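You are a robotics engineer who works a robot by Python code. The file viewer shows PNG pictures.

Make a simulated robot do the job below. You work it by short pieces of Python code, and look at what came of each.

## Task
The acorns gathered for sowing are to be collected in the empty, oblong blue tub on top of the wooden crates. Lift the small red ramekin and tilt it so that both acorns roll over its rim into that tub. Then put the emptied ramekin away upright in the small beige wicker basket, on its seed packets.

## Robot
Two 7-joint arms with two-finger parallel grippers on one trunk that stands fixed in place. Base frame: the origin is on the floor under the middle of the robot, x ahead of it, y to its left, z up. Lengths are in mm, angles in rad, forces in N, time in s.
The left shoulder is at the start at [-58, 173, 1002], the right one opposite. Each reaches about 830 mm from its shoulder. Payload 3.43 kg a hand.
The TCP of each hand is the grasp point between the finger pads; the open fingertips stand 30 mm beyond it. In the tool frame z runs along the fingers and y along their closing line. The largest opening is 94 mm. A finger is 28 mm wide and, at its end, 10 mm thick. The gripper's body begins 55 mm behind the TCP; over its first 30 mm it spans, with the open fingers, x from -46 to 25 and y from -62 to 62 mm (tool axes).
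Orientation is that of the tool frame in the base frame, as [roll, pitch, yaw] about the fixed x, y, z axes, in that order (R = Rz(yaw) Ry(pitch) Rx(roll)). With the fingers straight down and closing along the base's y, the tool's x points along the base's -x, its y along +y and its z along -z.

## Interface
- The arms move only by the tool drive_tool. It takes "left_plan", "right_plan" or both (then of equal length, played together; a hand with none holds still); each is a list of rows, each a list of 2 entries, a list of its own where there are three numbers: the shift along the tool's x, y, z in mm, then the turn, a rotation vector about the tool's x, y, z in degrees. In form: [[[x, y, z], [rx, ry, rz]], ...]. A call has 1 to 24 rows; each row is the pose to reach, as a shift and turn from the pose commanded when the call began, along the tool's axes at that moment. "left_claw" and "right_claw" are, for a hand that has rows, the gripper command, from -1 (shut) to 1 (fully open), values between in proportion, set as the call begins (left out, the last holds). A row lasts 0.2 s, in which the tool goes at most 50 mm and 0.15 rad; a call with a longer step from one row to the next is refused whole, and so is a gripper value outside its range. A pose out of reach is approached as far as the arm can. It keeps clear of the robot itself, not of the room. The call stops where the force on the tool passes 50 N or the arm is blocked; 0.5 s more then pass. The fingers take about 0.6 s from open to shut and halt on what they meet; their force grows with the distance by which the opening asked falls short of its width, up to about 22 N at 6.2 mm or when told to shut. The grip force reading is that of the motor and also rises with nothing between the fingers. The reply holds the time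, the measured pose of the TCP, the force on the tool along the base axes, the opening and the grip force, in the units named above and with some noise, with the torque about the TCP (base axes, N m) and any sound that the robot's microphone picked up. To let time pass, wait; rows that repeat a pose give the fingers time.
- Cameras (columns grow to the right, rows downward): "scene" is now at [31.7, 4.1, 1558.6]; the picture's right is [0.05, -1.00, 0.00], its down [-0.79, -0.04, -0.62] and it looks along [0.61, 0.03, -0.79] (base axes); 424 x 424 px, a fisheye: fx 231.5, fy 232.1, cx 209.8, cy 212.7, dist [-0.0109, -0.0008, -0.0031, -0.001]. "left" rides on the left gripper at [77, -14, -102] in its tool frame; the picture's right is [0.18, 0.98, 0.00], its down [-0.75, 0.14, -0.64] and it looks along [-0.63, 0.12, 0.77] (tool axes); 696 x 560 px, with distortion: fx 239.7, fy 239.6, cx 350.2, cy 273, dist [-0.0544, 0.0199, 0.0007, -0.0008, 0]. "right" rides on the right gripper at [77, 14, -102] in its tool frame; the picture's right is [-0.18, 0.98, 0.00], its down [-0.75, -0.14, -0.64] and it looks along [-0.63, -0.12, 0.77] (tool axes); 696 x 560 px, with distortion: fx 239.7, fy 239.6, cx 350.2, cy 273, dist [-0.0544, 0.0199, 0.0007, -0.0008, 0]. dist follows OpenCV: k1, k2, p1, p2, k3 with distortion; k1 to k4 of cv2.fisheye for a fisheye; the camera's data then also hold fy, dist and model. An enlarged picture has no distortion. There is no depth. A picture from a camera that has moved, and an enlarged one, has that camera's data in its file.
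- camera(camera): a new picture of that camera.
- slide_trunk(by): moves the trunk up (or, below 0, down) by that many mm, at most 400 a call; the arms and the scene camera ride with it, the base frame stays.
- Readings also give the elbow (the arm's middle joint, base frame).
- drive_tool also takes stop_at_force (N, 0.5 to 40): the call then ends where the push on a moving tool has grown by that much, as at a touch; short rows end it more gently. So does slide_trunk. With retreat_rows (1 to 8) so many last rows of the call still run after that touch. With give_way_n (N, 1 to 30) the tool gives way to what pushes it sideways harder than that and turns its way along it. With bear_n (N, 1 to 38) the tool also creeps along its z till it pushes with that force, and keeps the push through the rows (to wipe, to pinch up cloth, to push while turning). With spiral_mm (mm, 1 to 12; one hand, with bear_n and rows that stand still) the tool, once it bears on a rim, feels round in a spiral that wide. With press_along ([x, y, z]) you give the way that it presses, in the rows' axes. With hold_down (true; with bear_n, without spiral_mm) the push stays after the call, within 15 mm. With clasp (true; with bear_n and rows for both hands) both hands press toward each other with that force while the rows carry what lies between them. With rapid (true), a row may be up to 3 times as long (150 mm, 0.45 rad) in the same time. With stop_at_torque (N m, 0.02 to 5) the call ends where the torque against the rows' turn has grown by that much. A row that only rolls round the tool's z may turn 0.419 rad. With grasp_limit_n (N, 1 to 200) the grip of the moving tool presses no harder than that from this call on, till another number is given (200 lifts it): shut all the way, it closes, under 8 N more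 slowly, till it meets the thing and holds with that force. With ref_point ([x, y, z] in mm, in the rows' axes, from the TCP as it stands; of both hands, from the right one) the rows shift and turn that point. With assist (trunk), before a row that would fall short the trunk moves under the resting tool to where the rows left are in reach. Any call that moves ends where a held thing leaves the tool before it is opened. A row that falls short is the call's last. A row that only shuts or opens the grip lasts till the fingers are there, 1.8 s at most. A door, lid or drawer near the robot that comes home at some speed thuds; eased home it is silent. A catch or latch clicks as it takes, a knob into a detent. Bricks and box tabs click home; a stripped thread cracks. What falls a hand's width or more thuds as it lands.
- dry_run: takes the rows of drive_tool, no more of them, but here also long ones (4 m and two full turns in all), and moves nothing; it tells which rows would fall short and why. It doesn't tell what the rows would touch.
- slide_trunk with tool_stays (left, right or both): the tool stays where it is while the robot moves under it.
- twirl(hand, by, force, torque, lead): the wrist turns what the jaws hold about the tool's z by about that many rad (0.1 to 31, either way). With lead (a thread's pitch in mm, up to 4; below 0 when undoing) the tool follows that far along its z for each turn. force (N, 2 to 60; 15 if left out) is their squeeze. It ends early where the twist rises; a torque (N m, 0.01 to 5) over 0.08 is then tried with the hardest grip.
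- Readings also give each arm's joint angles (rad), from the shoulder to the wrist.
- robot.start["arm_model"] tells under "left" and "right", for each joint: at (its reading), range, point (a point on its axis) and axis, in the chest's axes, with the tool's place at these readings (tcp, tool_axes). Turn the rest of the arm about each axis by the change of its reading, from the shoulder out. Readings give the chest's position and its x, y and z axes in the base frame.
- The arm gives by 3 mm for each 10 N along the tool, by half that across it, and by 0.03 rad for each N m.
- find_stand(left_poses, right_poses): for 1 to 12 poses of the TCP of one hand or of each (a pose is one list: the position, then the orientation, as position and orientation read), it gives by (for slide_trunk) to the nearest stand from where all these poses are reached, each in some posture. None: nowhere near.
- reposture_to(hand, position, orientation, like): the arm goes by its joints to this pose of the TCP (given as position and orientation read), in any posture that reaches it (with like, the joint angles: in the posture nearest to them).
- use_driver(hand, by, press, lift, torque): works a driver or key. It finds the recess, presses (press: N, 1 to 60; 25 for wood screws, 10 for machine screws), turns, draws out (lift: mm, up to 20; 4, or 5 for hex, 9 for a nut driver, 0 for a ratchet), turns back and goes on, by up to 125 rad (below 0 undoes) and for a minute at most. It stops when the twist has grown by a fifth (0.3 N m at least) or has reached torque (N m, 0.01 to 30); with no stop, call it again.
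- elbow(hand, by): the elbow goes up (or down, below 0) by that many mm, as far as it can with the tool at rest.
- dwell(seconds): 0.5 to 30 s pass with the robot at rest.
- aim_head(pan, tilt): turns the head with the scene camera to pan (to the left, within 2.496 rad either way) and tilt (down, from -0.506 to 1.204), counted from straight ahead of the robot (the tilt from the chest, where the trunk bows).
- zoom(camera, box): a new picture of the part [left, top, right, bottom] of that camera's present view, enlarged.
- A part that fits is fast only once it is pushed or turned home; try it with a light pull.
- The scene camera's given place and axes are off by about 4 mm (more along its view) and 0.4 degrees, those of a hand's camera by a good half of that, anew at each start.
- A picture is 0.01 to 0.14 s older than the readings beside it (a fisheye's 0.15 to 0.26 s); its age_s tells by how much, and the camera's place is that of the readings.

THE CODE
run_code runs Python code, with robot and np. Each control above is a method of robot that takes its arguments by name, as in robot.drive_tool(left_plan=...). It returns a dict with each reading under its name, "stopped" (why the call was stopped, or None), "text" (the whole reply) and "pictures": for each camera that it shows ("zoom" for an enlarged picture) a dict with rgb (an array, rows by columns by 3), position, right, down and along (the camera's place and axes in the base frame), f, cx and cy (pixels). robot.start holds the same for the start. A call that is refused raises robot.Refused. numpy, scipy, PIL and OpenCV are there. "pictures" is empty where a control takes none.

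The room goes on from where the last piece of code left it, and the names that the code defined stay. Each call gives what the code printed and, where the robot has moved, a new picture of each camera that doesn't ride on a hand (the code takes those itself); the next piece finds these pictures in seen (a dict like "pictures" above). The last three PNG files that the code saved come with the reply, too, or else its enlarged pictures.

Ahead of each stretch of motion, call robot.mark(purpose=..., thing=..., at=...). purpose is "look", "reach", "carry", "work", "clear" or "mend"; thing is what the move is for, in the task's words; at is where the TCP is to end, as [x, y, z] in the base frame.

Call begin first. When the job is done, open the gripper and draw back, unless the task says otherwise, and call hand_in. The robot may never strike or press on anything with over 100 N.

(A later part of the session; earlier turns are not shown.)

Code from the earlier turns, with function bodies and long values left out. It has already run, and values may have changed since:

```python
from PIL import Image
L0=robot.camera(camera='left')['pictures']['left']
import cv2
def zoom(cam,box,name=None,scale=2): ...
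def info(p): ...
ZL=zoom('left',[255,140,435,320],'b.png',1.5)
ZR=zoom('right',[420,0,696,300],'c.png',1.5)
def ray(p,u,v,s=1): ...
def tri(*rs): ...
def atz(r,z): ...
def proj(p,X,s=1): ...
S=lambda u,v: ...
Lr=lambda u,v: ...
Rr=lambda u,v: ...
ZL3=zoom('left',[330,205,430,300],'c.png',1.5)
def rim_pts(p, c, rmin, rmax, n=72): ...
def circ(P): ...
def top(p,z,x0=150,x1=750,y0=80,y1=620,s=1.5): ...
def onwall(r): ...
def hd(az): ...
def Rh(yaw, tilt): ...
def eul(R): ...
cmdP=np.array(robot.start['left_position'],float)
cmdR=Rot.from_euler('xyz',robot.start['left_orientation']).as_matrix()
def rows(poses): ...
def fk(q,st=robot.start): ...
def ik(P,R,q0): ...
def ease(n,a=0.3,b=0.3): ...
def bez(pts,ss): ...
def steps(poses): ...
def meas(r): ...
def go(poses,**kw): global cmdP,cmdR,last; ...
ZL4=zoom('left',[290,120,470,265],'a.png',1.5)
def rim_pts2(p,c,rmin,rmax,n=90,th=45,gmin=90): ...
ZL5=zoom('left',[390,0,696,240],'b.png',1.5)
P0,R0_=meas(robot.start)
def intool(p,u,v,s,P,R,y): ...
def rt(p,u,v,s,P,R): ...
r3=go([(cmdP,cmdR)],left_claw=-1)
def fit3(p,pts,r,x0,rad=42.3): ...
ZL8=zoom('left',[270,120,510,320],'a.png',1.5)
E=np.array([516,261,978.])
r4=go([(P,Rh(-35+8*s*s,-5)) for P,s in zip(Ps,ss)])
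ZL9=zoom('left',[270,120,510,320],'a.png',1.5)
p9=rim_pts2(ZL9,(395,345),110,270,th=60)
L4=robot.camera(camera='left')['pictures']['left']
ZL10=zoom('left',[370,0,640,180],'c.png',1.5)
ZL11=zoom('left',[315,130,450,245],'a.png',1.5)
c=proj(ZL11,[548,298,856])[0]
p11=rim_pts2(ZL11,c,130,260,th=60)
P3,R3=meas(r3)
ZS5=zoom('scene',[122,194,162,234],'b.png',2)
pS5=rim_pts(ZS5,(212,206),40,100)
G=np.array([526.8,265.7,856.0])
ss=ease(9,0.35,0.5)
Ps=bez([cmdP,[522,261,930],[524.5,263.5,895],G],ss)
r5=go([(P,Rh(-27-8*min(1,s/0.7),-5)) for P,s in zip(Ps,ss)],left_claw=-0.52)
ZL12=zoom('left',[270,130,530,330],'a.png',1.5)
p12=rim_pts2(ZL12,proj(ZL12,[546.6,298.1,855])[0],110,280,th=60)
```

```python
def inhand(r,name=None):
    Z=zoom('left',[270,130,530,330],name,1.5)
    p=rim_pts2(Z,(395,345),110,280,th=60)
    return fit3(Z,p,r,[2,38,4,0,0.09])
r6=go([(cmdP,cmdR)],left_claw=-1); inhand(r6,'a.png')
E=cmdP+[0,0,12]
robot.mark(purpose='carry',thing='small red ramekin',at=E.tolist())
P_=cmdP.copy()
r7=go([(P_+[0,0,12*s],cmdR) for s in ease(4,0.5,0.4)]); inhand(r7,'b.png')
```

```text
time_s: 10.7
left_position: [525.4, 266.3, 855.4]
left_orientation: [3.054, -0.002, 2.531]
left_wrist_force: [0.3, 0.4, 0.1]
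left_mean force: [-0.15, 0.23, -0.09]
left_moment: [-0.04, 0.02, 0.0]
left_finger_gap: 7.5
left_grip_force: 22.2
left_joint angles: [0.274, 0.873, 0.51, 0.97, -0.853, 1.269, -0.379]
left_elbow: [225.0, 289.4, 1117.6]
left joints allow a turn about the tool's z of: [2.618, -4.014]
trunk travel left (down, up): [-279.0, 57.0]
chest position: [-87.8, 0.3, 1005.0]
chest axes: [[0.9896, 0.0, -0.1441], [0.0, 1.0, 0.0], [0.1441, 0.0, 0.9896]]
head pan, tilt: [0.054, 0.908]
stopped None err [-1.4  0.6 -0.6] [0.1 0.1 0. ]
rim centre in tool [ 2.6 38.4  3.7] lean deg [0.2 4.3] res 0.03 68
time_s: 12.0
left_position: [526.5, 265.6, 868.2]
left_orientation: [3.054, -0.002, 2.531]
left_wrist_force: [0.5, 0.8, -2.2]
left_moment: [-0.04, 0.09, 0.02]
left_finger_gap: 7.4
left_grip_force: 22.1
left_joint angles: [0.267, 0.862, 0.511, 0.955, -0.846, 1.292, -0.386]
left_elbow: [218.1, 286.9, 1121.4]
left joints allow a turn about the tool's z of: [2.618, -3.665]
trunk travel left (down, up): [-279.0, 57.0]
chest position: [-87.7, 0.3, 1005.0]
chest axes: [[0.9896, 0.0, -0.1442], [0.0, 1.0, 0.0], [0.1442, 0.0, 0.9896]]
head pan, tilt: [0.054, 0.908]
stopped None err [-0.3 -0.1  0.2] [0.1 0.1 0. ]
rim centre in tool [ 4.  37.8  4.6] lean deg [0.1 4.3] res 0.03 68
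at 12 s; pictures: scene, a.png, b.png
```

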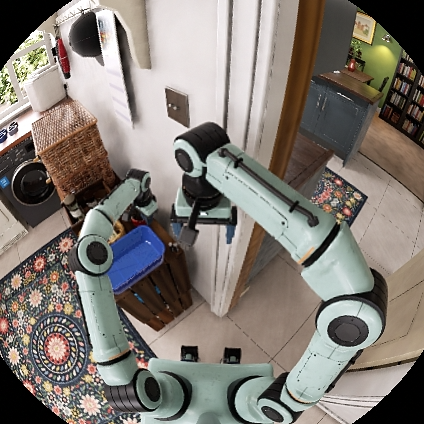

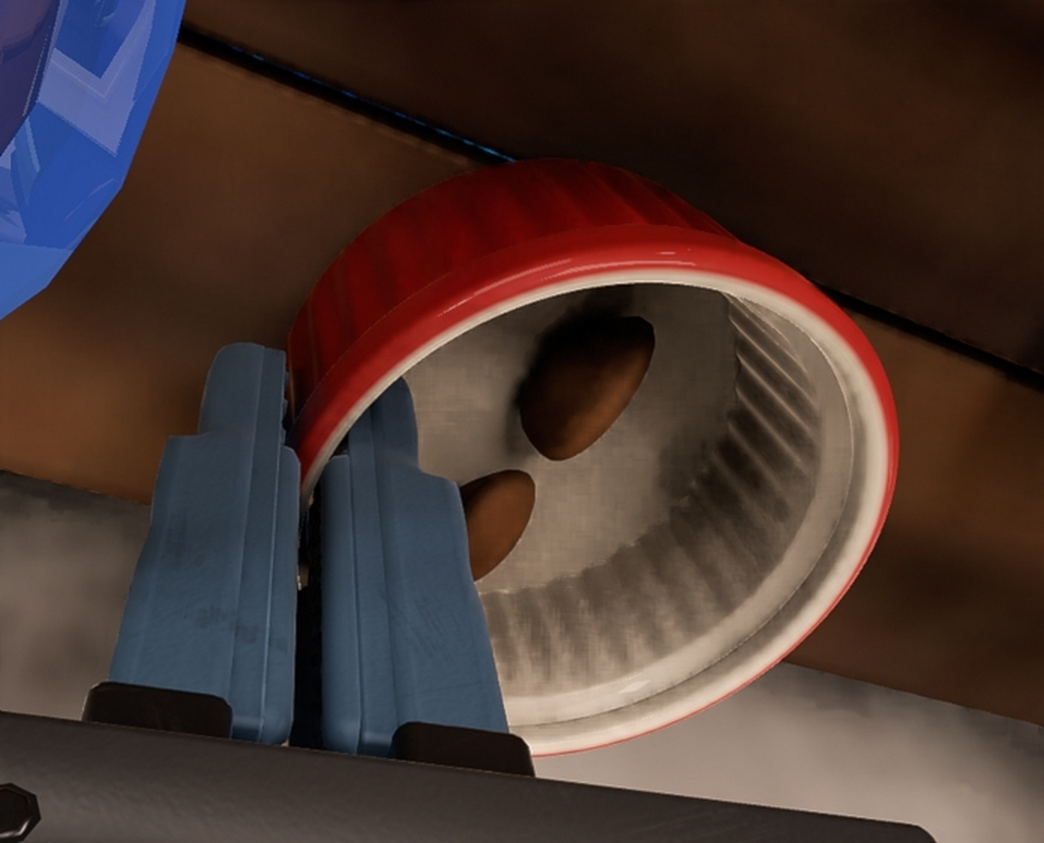

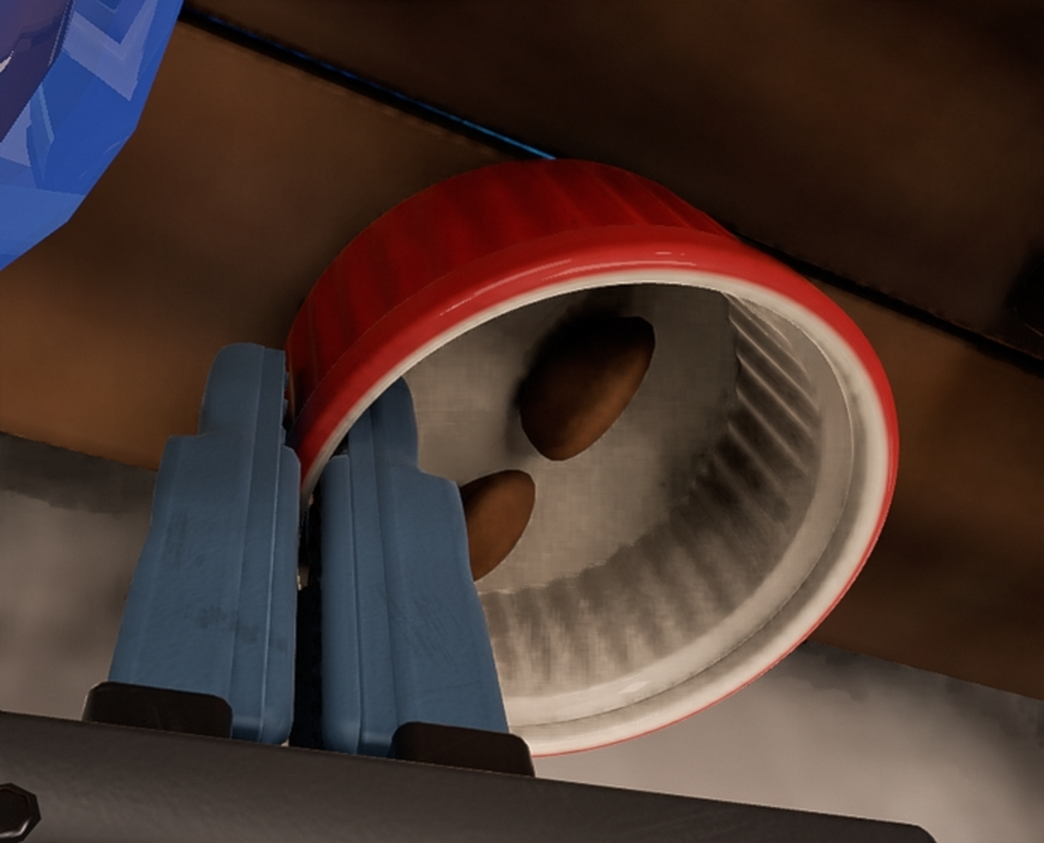

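```python
# tool pose from the picture's own camera data
def camR(p): return np.stack([p['right'],p['down'],p['along']],1)
Rtc=R0_.T@camR(L0); Ptc=R0_.T@(L0['position']-P0)
def toolof(p):
    R=camR(p)@Rtc.T; return {'left_position':p['position']-R@Ptc,'left_orientation':eul(R)}
def inhand(name=None):
    Z=zoom('left',[270,130,530,330],name,1.5)
    return fit3(Z,rim_pts2(Z,(395,345),110,280,th=60),toolof(Z),[2,38,4,0,0.09])
inhand()
TUB=np.array([339,296,0.]); YAW=42; pdir=hd(90+YAW)
E=TUB-55*pdir+[0,0,987]
ss=ease(15,0.3,0.3)
Ps=bez([cmdP,[528,266,975],[515,260,1000],E],ss)
sm=lambda x:(lambda x:x*x*(3-2*x))(np.clip(x,0,1))
path=[(P,Rh(-35+(YAW+35)*sm((s-0.2)/0.9)/sm(0.8/0.9),-5)) for P,s in zip(Ps,ss)]
for P,R in path: print(P,P+R@[1.5,37.4,47])
print(steps(path)); d=robot.dry_run(left_plan=rows(path))['text']; print(d)
```

```text
rim centre in tool [ 3.7 38.2  4.1] lean deg [0.2 4.2] res 0.03 68
[526.8 265.7 871.6] [549.3 300.4 828.1]
[526.9 265.7 881.9] [549.4 300.4 838.4]
[526.6 265.6 897.7] [549.1 300.3 854.2]
[525.5 265.3 917. ] [548.  300.1 873.5]
[522.5 264.7 937.4] [543.7 300.3 893.8]
[515.9 263.7 956.9] [533.5 301.2 913.3]
[503.3 262.3 973. ] [515.4 301.9 929.5]
[485.5 260.7 983.1] [490.5 301.8 939.6]
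[465.5 259.3 988. ] [462.6 300.6 944.5]
[445.  258.1 989.9] [434.  298.  946.3]
[424.4 257.1 990.1] [406.3 294.3 946.5]
[405.1 256.2 989.3] [381.6 290.3 945.7]
[389.5 255.6 988.2] [362.7 287.1 944.6]
[379.3 255.3 987.3] [350.9 285.4 943.8]
[375.8 255.1 987. ] [347.  284.9 943.4]
(np.float64(20.647821141993166), 0.19670964889347453)
every row is in reach
at 12 s; pictures: scene, 060_zoom.png
```

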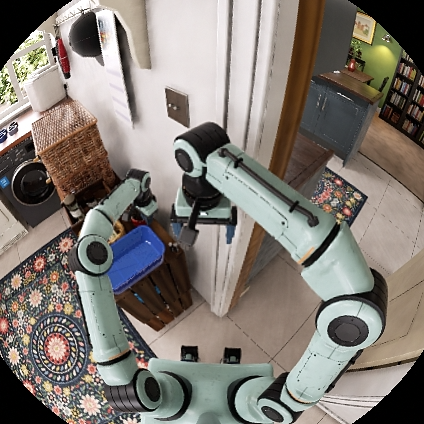

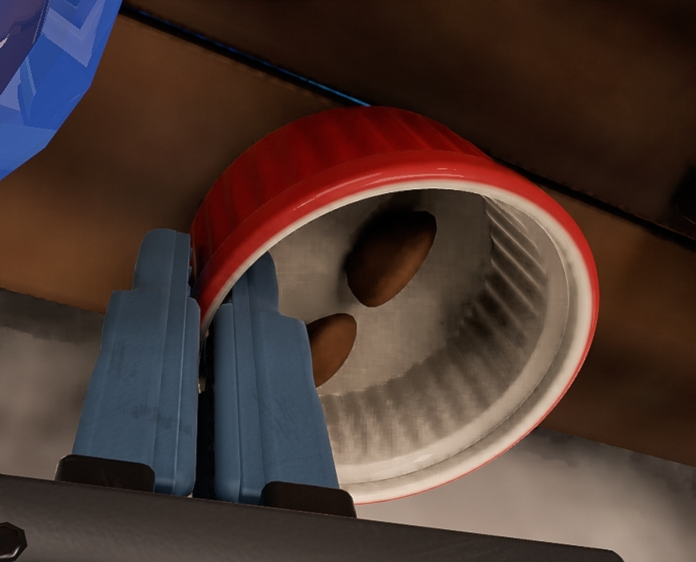

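```python
n=17; ss=ease(n,0.3,0.3); yy=np.r_[0,0,0,ease(n-3,0.35,0.3)]
Ps=bez([cmdP,[528,266,975],[515,260,1000],E],ss)
path=[(P,Rh(-35+(YAW+35)*y,-5)) for P,y in zip(Ps,yy)]
print(steps(path)); d=robot.dry_run(left_plan=rows(path))['text']; print(d)
if 'every row' in d and steps(path)[1]<0.15:
    robot.mark(purpose='carry',thing='small red ramekin',at=E.tolist())
    r8=go(path); inhand('a.png')
    L8=robot.camera(camera='left')['pictures']['left']; Image.fromarray(L8['rgb']).resize((1044,840),Image.LANCZOS).save('b.png')
    ZS8=zoom('scene',[75,185,185,295],'c.png',2)
```

```text
(np.float64(18.223826860175166), 0.12567799458238596)
every row is in reach
time_s: 15.8
left_position: [374.9, 256.0, 987.1]
left_orientation: [3.054, -0.003, -2.408]
left_wrist_force: [0.4, -0.4, -1.6]
left_moment: [-0.1, -0.04, -0.01]
left_finger_gap: 7.4
left_grip_force: 21.8
left_joint angles: [0.265, 0.281, 0.4, 1.564, -0.546, 1.319, 0.981]
left_elbow: [99.1, 292.7, 1259.9]
left joints allow a turn about the tool's z of: [4.189, -2.094]
trunk travel left (down, up): [-279.0, 57.0]
chest position: [-87.7, 0.4, 1004.9]
chest axes: [[0.9895, 0.0, -0.1443], [0.0, 1.0, -0.0001], [0.1443, 0.0001, 0.9895]]
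head pan, tilt: [0.054, 0.908]
stopped None err [-0.9  0.9  0.1] [-0.1  0.1  0. ]
rim centre in tool [ 2.6 43.6 10.2] lean deg [ -5.1 -11.4] res 0.6 63
at 16 s; pictures: scene, a.png, b.png, c.png
```

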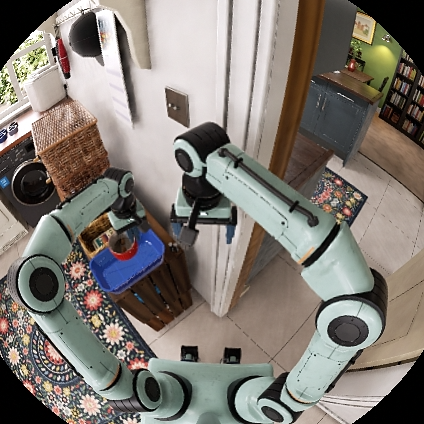

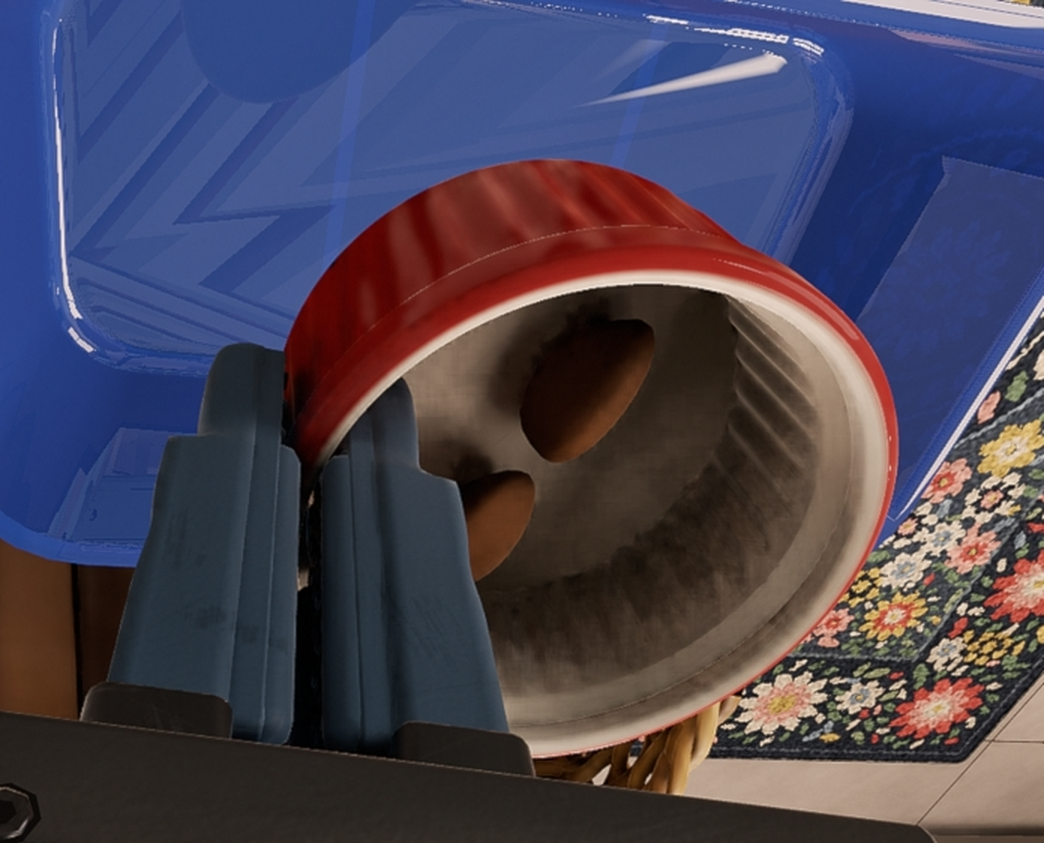

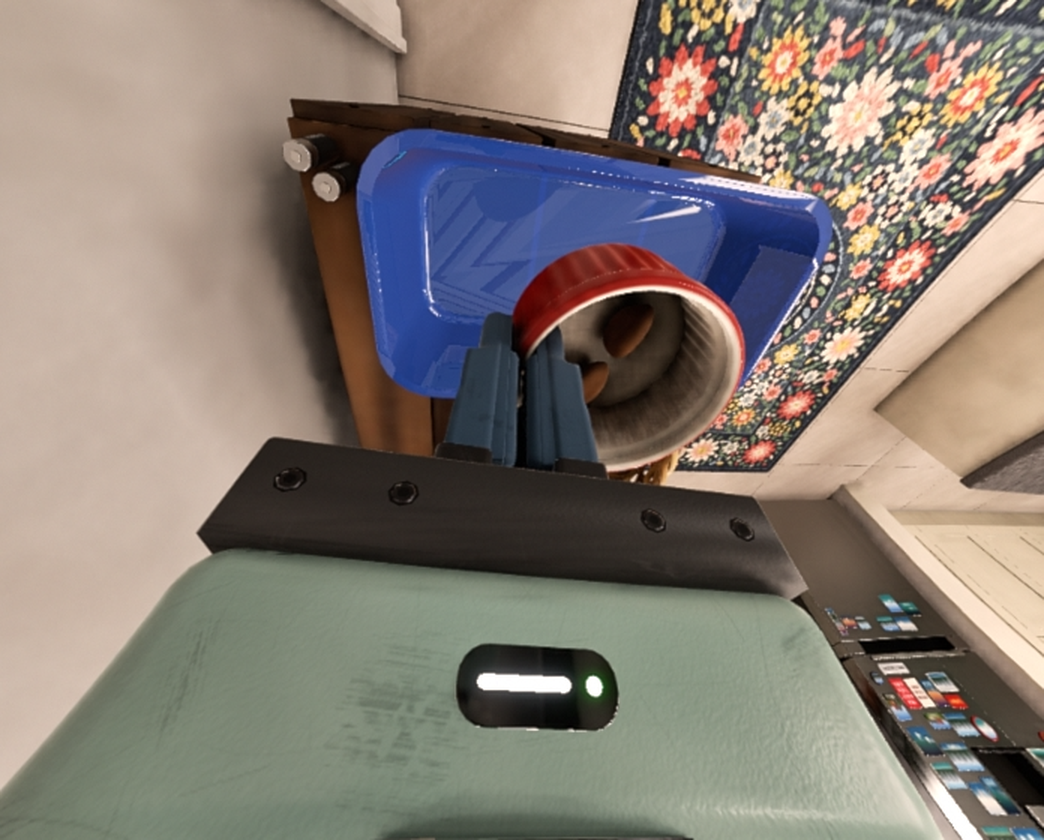

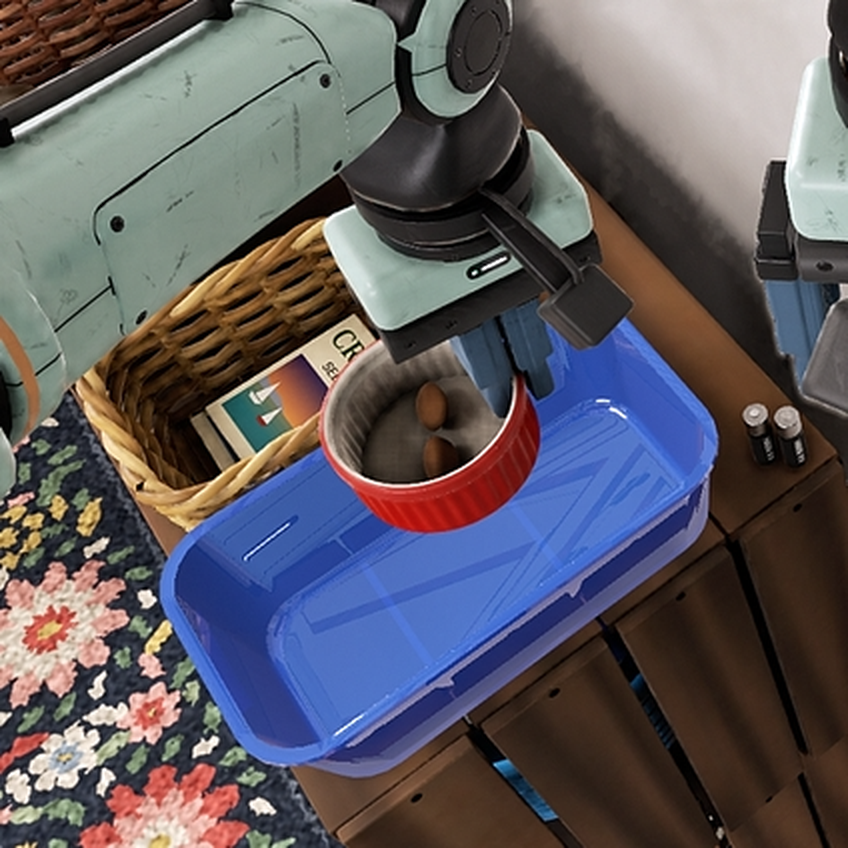

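```python
def blue_outline(p,z):
    hsv=cv2.cvtColor(p['rgb'],cv2.COLOR_RGB2HSV); m=((hsv[...,0]>107)&(hsv[...,0]<125)&(hsv[...,1]>80)).astype(np.uint8)
    m=cv2.morphologyEx(m,cv2.MORPH_OPEN,np.ones((3,3)))
    c=max(cv2.findContours(m,cv2.RETR_EXTERNAL,cv2.CHAIN_APPROX_NONE)[0],key=cv2.contourArea)[:,0]
    Q=np.array([atz(ray(p,*q),z)[:2] for q in c[::2].astype(float)],np.float32)
    (cx,cy),(w,h),a=cv2.minAreaRect(Q); return np.array([cx,cy,w,h,a])
for z in (885,890,895,900,905): print(z,blue_outline(L8,z),blue_outline(ZL,z))
Image.fromarray(top(L8,895)).save('a.png')
def pour_pose(t):
    s=np.interp(t,[-5,30,60,90,100,110,120],[-55,-46,-30,-2,10,24,38])
    z=np.interp(t,[-5,60,90,100,110,120],[987,980,976,981,996,1016])
    return TUB+s*pdir+[0,0,z],Rh(YAW,t)
ts=-5+103*ease(22,0.2,0.55)
path=[pour_pose(t) for t in ts]; print(ts,steps(path)); print(robot.dry_run(left_plan=rows(path+[pour_pose(110),pour_pose(120)]))['text'])
```

```text
885 [343.9 300.4 154.4 266.2  45. ] [343.5 297.4 151.5 262.5  44.9]
890 [343.7 297.6 150.6 259.6  45. ] [341.  297.3 149.8 259.5  44.9]
895 [343.4 294.8 146.8 253.1  45. ] [338.5 297.2 148.  256.6  44.9]
900 [343.2 292.1 143.  246.5  45. ] [336.  297.1 146.3 253.6  44.9]
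905 [343.  289.3 139.2 240.   45. ] [333.4 297.1 144.6 250.7  44.9]
[-3.8 -0.6  4.4 10.5 17.  23.4 29.8 36.3 42.7 49.1 55.5 61.8 67.9 73.6
 79.  83.8 88.  91.5 94.3 96.4 97.6 98. ] (np.float64(5.718491819354292), 0.11232603861365448)
every row is in reach
at 16 s; pictures: scene, a.png
```

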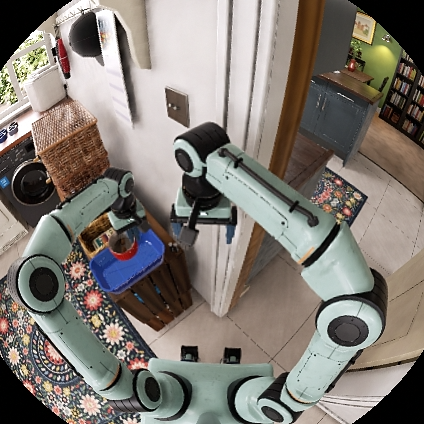

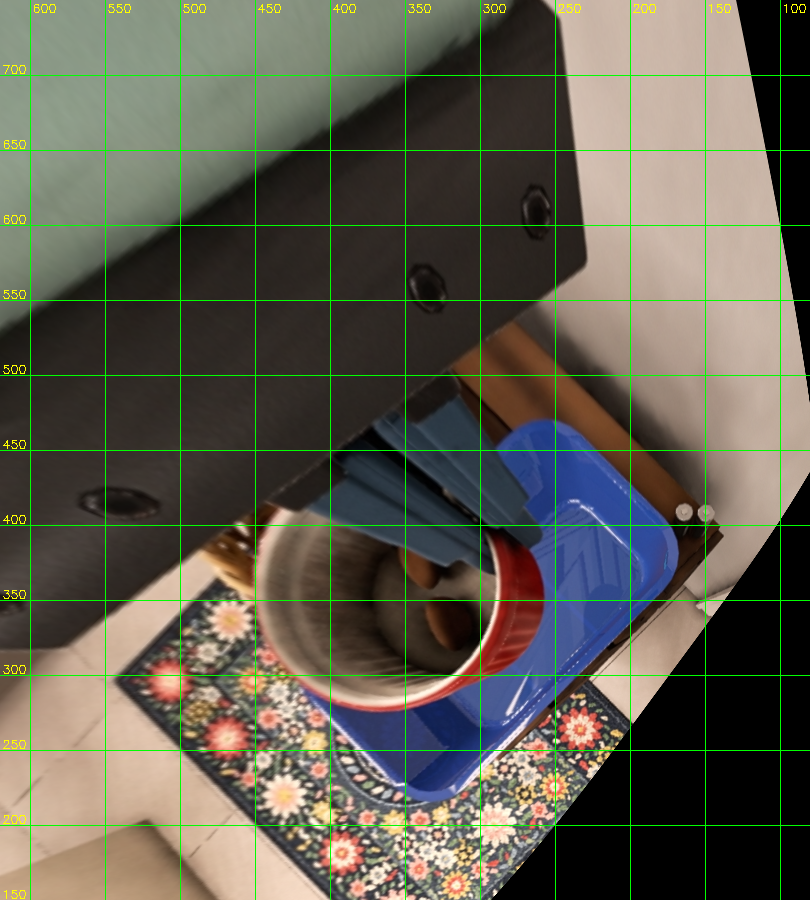

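```python
TUB=np.array([341,297,0.])
path=[pour_pose(t) for t in ts]
robot.mark(purpose='work',thing='small red ramekin, acorns into the blue tub',at=path[-1][0].tolist())
r9=go(path)
L9=robot.camera(camera='left')['pictures']['left']; Image.fromarray(L9['rgb']).resize((1044,840),Image.LANCZOS).save('a.png')
ZS9=zoom('scene',[60,185,180,305],'b.png',2)
ZR9=zoom('right',[420,0,696,300],'c.png',1.5)
```

```text
time_s: 20.5
left_position: [335.9, 303.7, 979.7]
left_orientation: [-1.434, -0.002, -2.407]
left_wrist_force: [0.2, -0.6, -2.5]
left_moment: [0.04, 0.06, 0.02]
left_finger_gap: 7.4
left_grip_force: 22.3
left_joint angles: [1.07, 0.4, 0.33, 2.042, 1.408, 1.497, -1.176]
left_elbow: [57.4, 395.0, 1207.9]
left joints allow a turn about the tool's z of: [1.745, -4.189]
trunk travel left (down, up): [-279.0, 57.0]
chest position: [-87.8, 0.4, 1004.8]
chest axes: [[0.9895, 0.0, -0.1444], [0.0, 1.0, -0.0001], [0.1444, 0.0001, 0.9895]]
head pan, tilt: [0.054, 0.908]
stopped None err [-0.   1.1 -0.3] [0.  0.2 0.1]
at 21 s; pictures: scene, a.png, b.png, c.png
```

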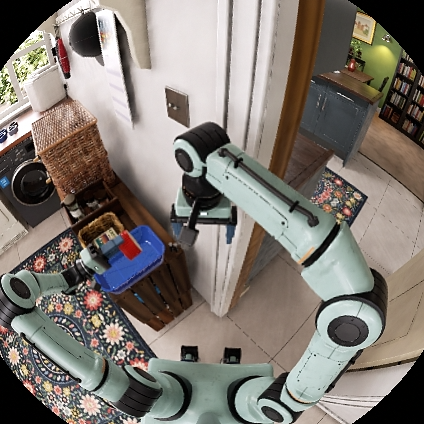

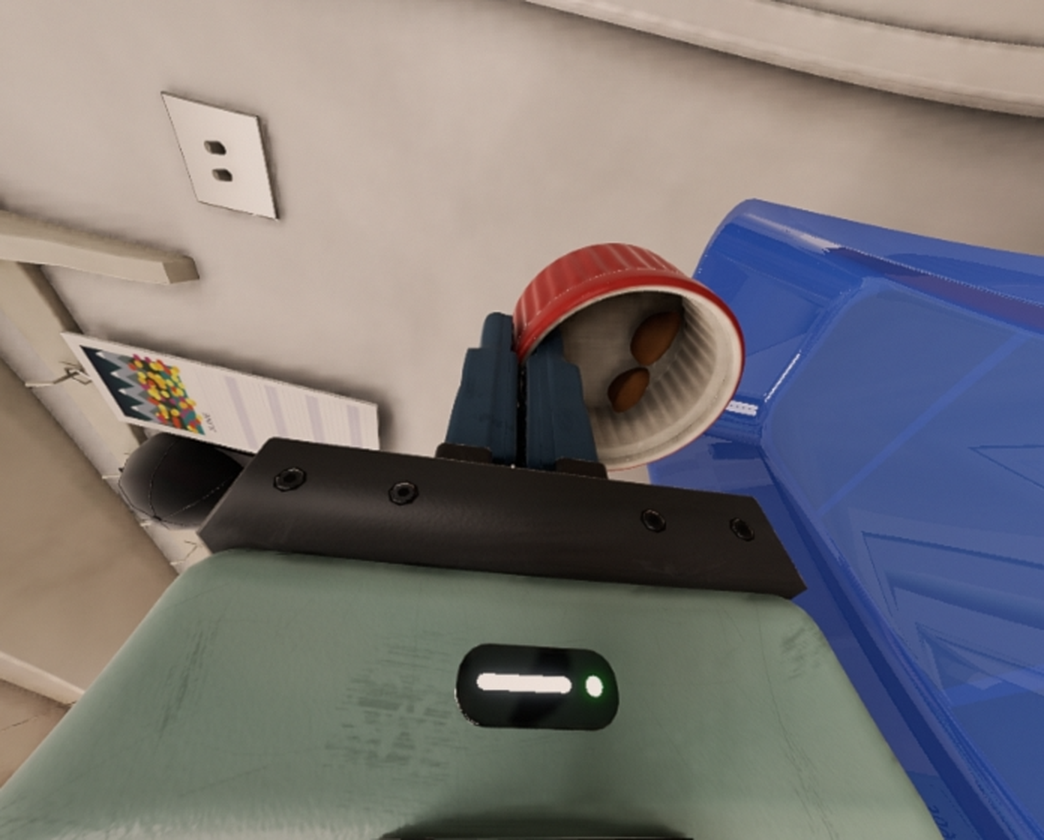

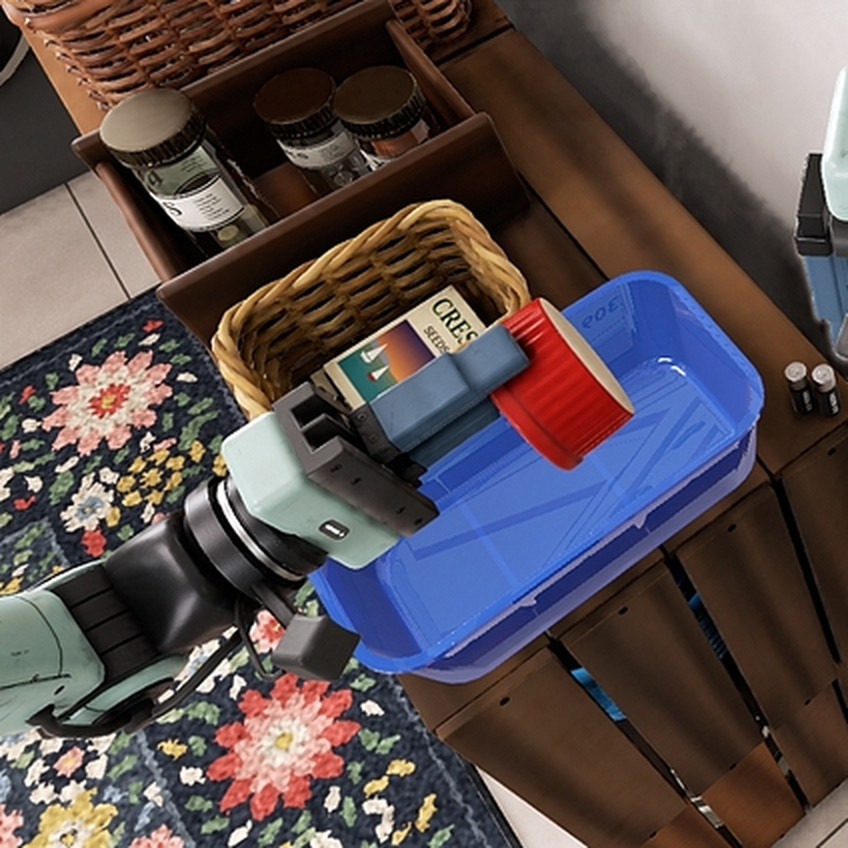

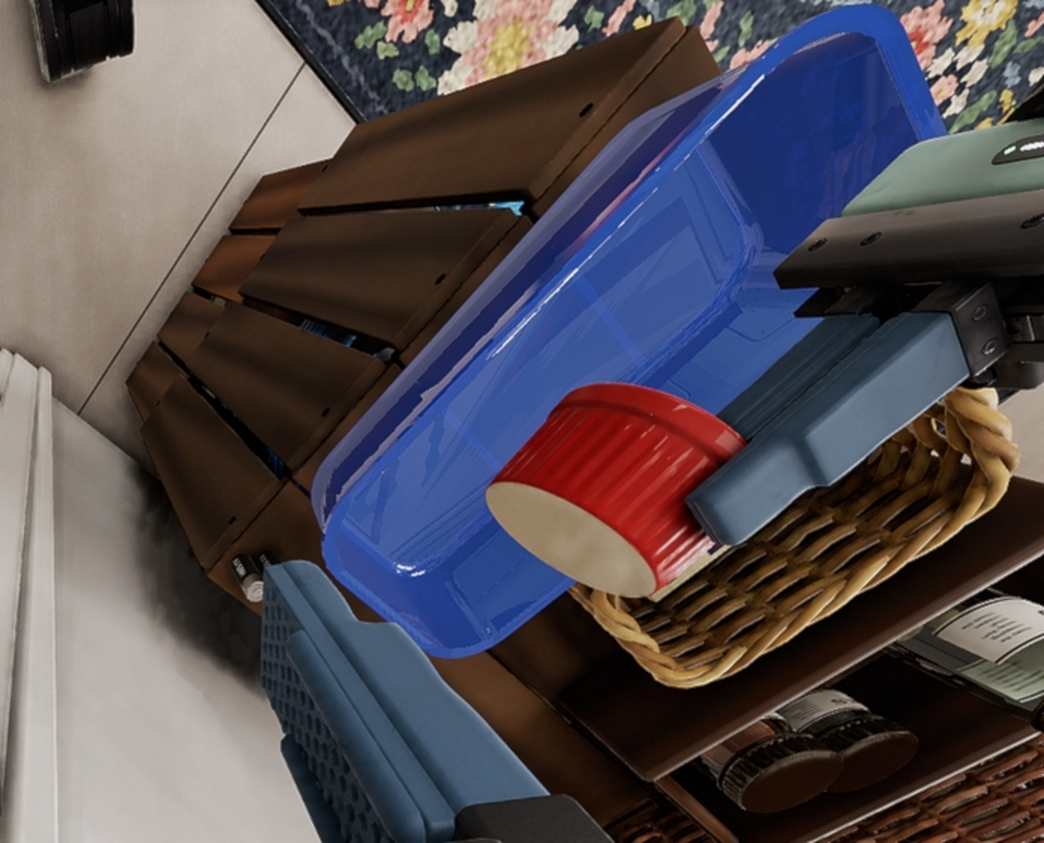

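```python
def pour_pose(t):
    s=np.interp(t,[-5,30,60,90,100,110,120,130],[-55,-46,-30,-2,10,24,38,50])
    z=np.interp(t,[-5,60,90,100,110,120,130],[987,980,976,981,995,1012,1032])
    return TUB+s*pdir+[0,0,z],Rh(YAW,t)
path=[pour_pose(t) for t in 98+18*ease(9,0.3,0.5)]
robot.mark(purpose='work',thing='small red ramekin, acorns into the blue tub',at=path[-1][0].tolist())
r10=go(path)
L10=robot.camera(camera='left')['pictures']['left']; Image.fromarray(L10['rgb']).resize((1044,840),Image.LANCZOS).save('a.png')
ZS10=zoom('scene',[60,185,180,305],'b.png',2)
ZR10=zoom('right',[420,0,696,300],'c.png',1.5)
```

```text
time_s: 22.7
left_position: [319.3, 323.3, 1004.5]
left_orientation: [-1.117, 0.001, -2.408]
left_wrist_force: [0.3, -0.2, -1.9]
left_moment: [0.06, 0.1, -0.01]
left_finger_gap: 7.4
left_grip_force: 22.0
left_joint angles: [1.134, 0.515, 0.379, 2.011, 1.452, 1.765, -1.237]
left_elbow: [60.9, 419.4, 1177.9]
left joints allow a turn about the tool's z of: [1.745, -4.189]
trunk travel left (down, up): [-279.0, 57.0]
chest position: [-87.8, 0.4, 1004.8]
chest axes: [[0.9895, 0.0, -0.1443], [0.0, 1.0, -0.0001], [0.1443, 0.0001, 0.9895]]
head pan, tilt: [0.054, 0.908]
heard: thud, thud
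stopped None err [-0.   2.2 -0.7] [ 0. -0.  0.]
at 23 s; pictures: scene, a.png, b.png, c.png
```

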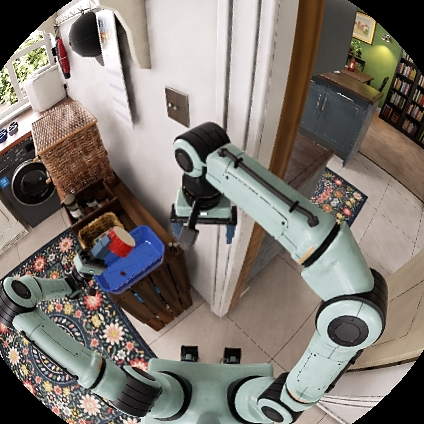

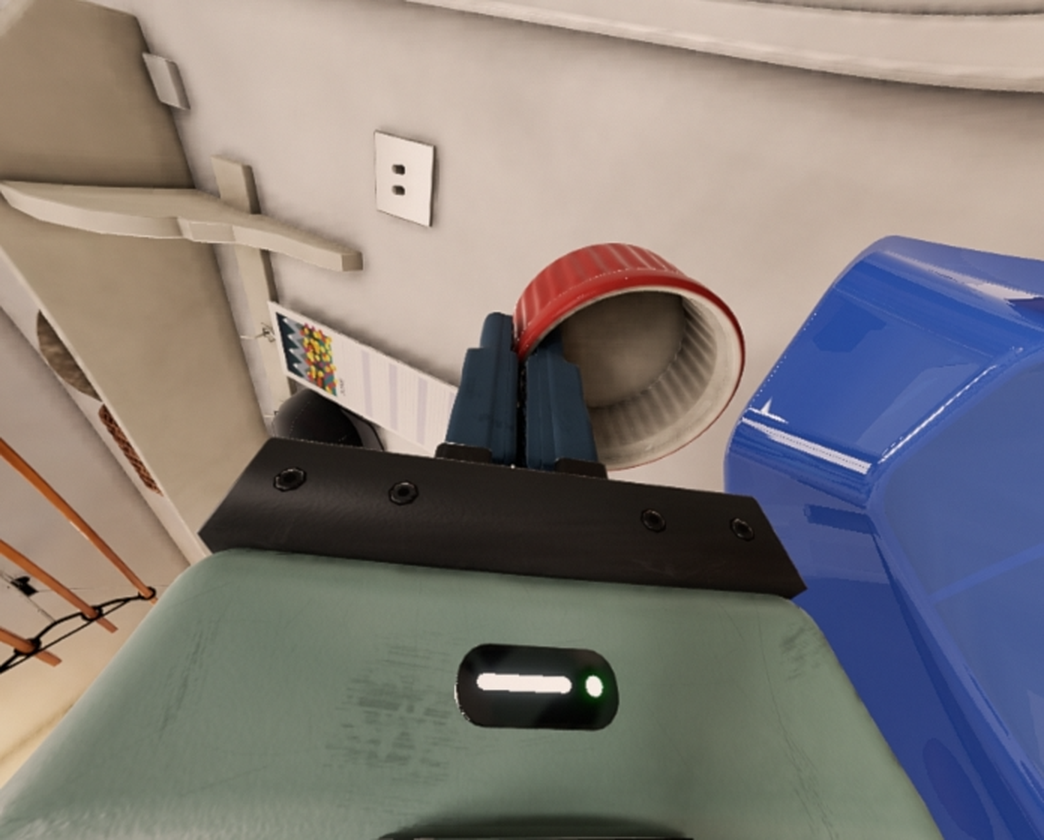

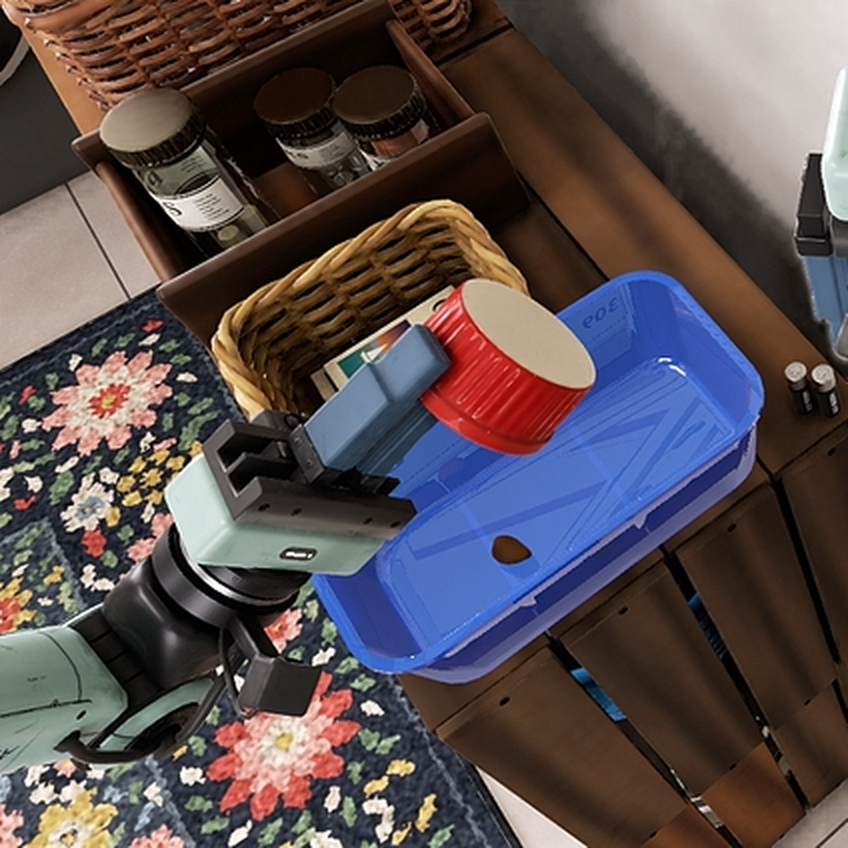

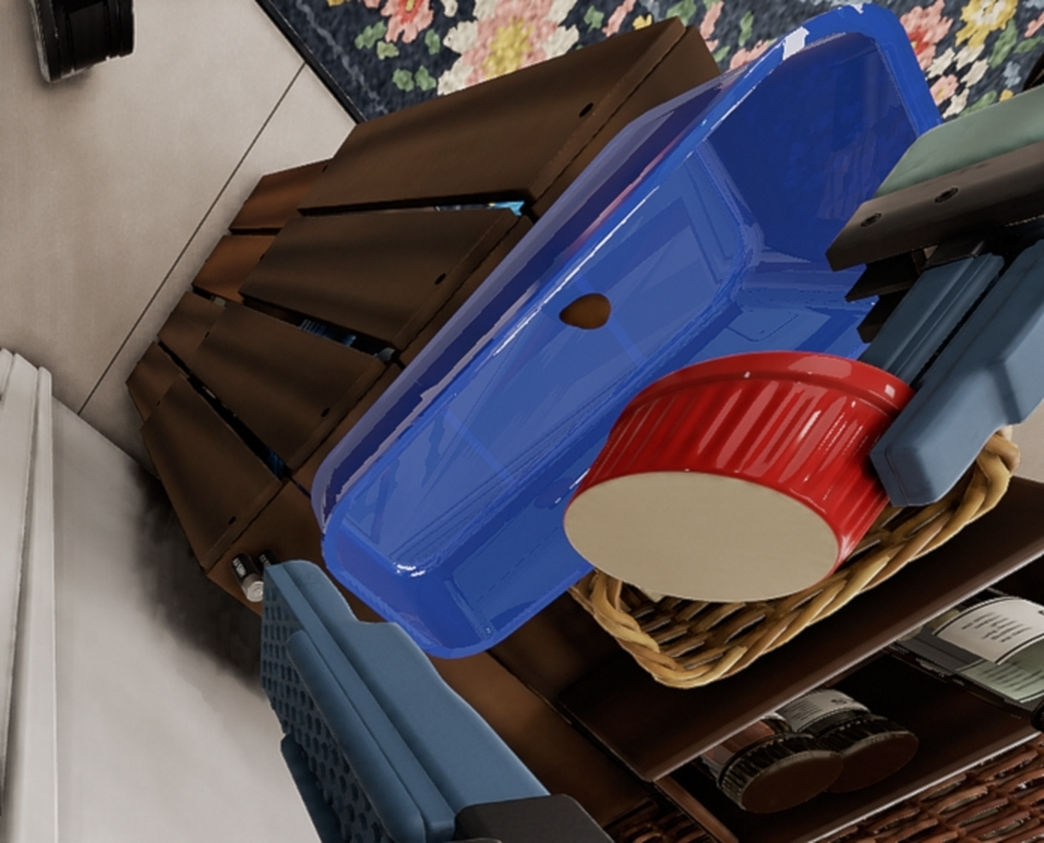

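```python
a=zoom('scene',[90,225,170,300],'a.png',2)
b=zoom('right',[480,20,660,190],'b.png',1.5)
c=zoom('left',[560,150,696,560],'c.png',1.5)
print('acorn',tri(ray(ZS10,511,550,2),ray(ZR10,586,311,1.5)))
for q in [(470,632),(560,570),(660,500)]:
    X=atz(ray(ZS10,*q,2),835); print('scene sight line over near rim, a offset',(X-TUB)@hd(45),(X-TUB)@hd(135))
for q in [(680,160),(560,295),(430,430)]:
    X=atz(ray(ZR10,*q,1.5),835); print('right',(X-TUB)@hd(45),(X-TUB)@hd(135))
```

```text
acorn (array([307.1, 320.1, 837.9]), [2.1, 2.1])
scene sight line over near rim, a offset -32.87042911571987 82.22243319379133
scene sight line over near rim, a offset -34.690626646737066 24.349768203808857
scene sight line over near rim, a offset -36.21587514540509 -44.83153301280739
right -30.550830820862508 96.65280998067222
right -26.48247932814512 36.982967794649674
right -26.265371346336355 -40.47920992709553
at 23 s; pictures: a.png, b.png, c.png
```

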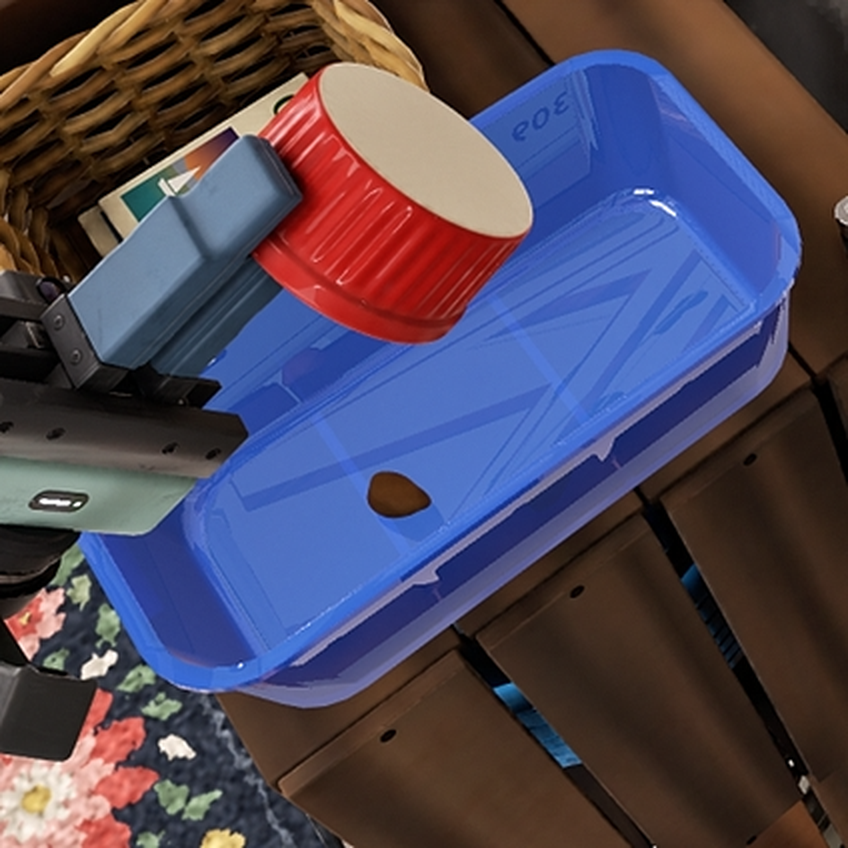

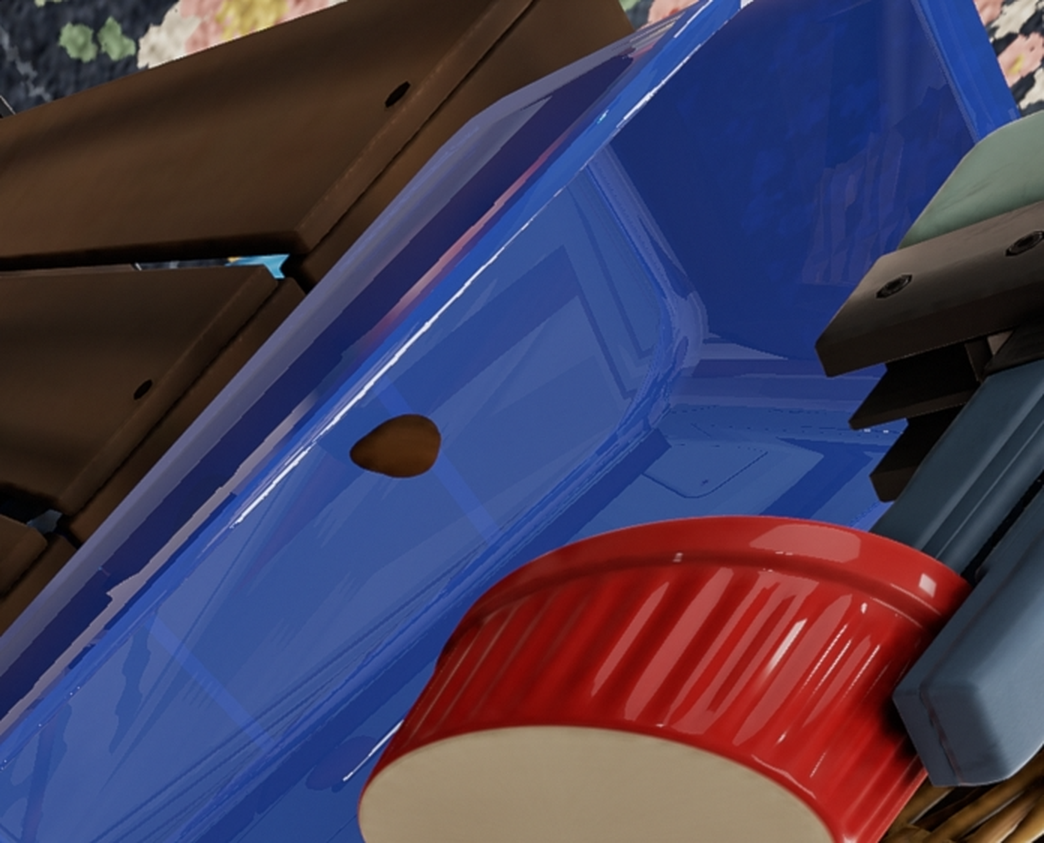

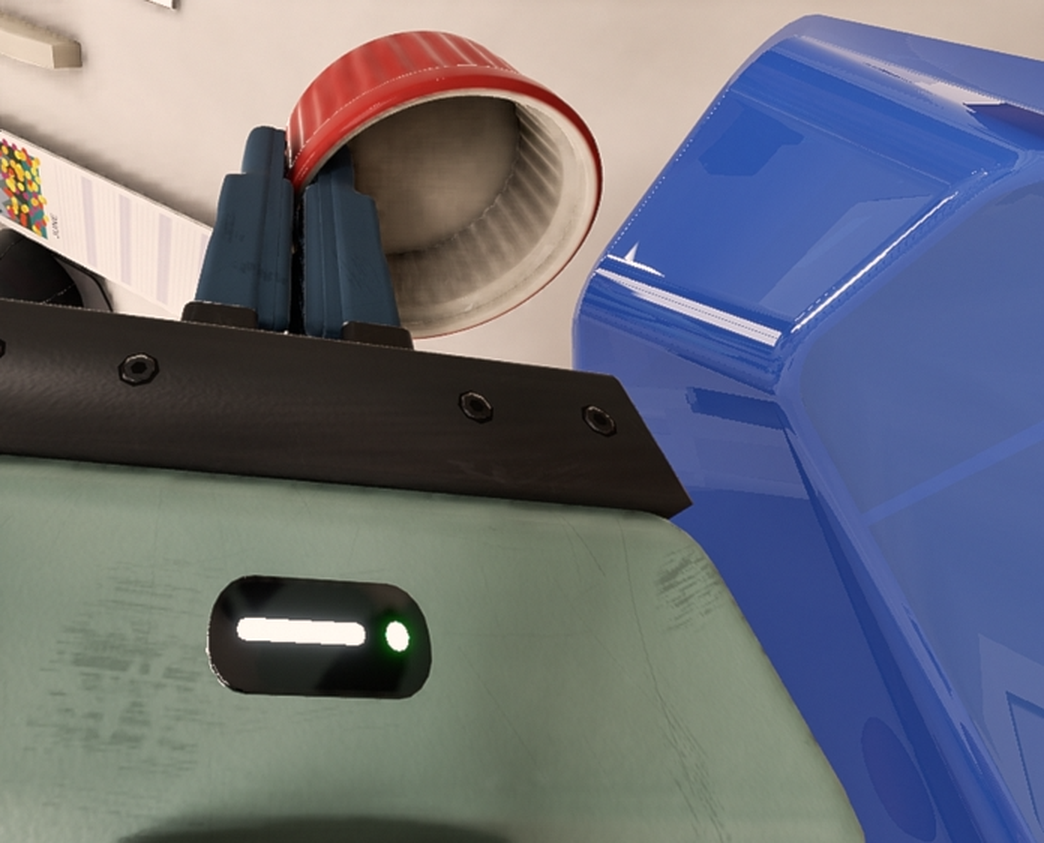

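```python
A=hd(45);B=hd(135)
ab=lambda X:np.array([X@A,X@B,X[2]])
for nme,rs in {'C':[(ZL3,441,526),(ZL5,509,162),(ZL10,493,382)],'S':[(ZL3,326,394),(ZL10,257,185)],'purple':[(ZL3,539,459),(ZL10,627,159)],'strand':[(ZL3,515,675),(ZL5,893,133),(ZL10,765,420)]}.items():
    X,e=tri(*[ray(p,u,v,1.5) for p,u,v in rs]); print(nme,X,ab(X),e)
for q in [(441,526),(723,369),(752,350)]: print(q,ab(atz(ray(ZL3,*q,1.5),838)))
print('teal corner L+R',tri(ray(ZL3,723,369,1.5),Rr(817,480)),'C L+R',tri(ray(ZL3,441,526,1.5),Rr(655,601)))
def topab(p,z,a0=505,a1=695,b0=-110,b1=110,s=2.6):
    X,Y=np.meshgrid(np.arange(a1,a0,-1/s),np.arange(b1,b0,-1/s),indexing='ij')
    W=X.ravel()[:,None]*A+Y.ravel()[:,None]*B+[0,0,z]
    uv=proj(p,W).reshape(*X.shape,2).astype(np.float32)
    im=cv2.remap(p['rgb'],uv[...,0],uv[...,1],cv2.INTER_LINEAR); ov=im.copy()
    for x in range(520,a1,20):
        r=int((a1-x)*s); cv2.line(ov,(0,r),(im.shape[1],r),(0,255,0),1)
    for y in range(-100,b1,20):
        c=int((b1-y)*s); cv2.line(ov,(c,0),(c,im.shape[0]),(0,255,0),1)
    im=cv2.addWeighted(im,0.6,ov,0.4,0)
    for x in range(520,a1,20): cv2.putText(im,str(x),(2,int((a1-x)*s)-2),0,0.4,(255,255,0))
    for y in range(-100,b1,20): cv2.putText(im,str(y),(int((b1-y)*s)+2,12),0,0.4,(255,255,0))
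    return im
Xs=tri(*[ray(p,u,v,1.5) for p,u,v in [(ZL3,515,675),(ZL5,893,133),(ZL10,765,420)]])[0]
XC=tri(*[ray(p,u,v,1.5) for p,u,v in [(ZL3,441,526),(ZL5,509,162),(ZL10,493,382)]])[0]
def shifted(p,u,v,s,X):
    q=dict(p); o,d=ray(p,u,v,s); e=X-o; q['position']=p['position']+e-d*(e@d); return q
ZS9c=shifted(ZS9,451,286,2,XC); ZS8c=shifted(ZS8,354,315,2,XC); ZRc=shifted(ZR,655,601,1.5,XC)
z=886
Image.fromarray(np.vstack([np.hstack([topab(ZL3,z),topab(ZL10,z)]),np.hstack([topab(ZS9c,z),topab(ZRc,z)])])).save('a.png')
z=838
Image.fromarray(np.vstack([np.hstack([topab(ZL3,z),topab(ZL10,z)]),np.hstack([topab(ZS8c,z),topab(ZRc,z)])])).save('b.png')
```

```text
C [486.8 414.9 837.1] [637.6 -50.9 837.1] [0.9, 1.6, 0.7]
S [442.  367.  840.4] [572.  -53.  840.4] [3.9, 3.9]
purple [457.9 436.7 835.9] [632.5 -15.  835.9] [0.1, 0.1]
strand [496.2 434.8 889.3] [658.4 -43.4 889.3] [1.2, 1.5, 0.7]
(441, 526) [635.9 -50.4 838. ]
(723, 369) [633.   43.1 838. ]
(752, 350) [631.9  52.5 838. ]
teal corner L+R (array([416.5, 476.6, 844.3]), [2.7, 2.7]) C L+R (array([483.6, 413.1, 844.5]), [2.6, 2.6])
at 23 s; pictures: a.png, b.png
```

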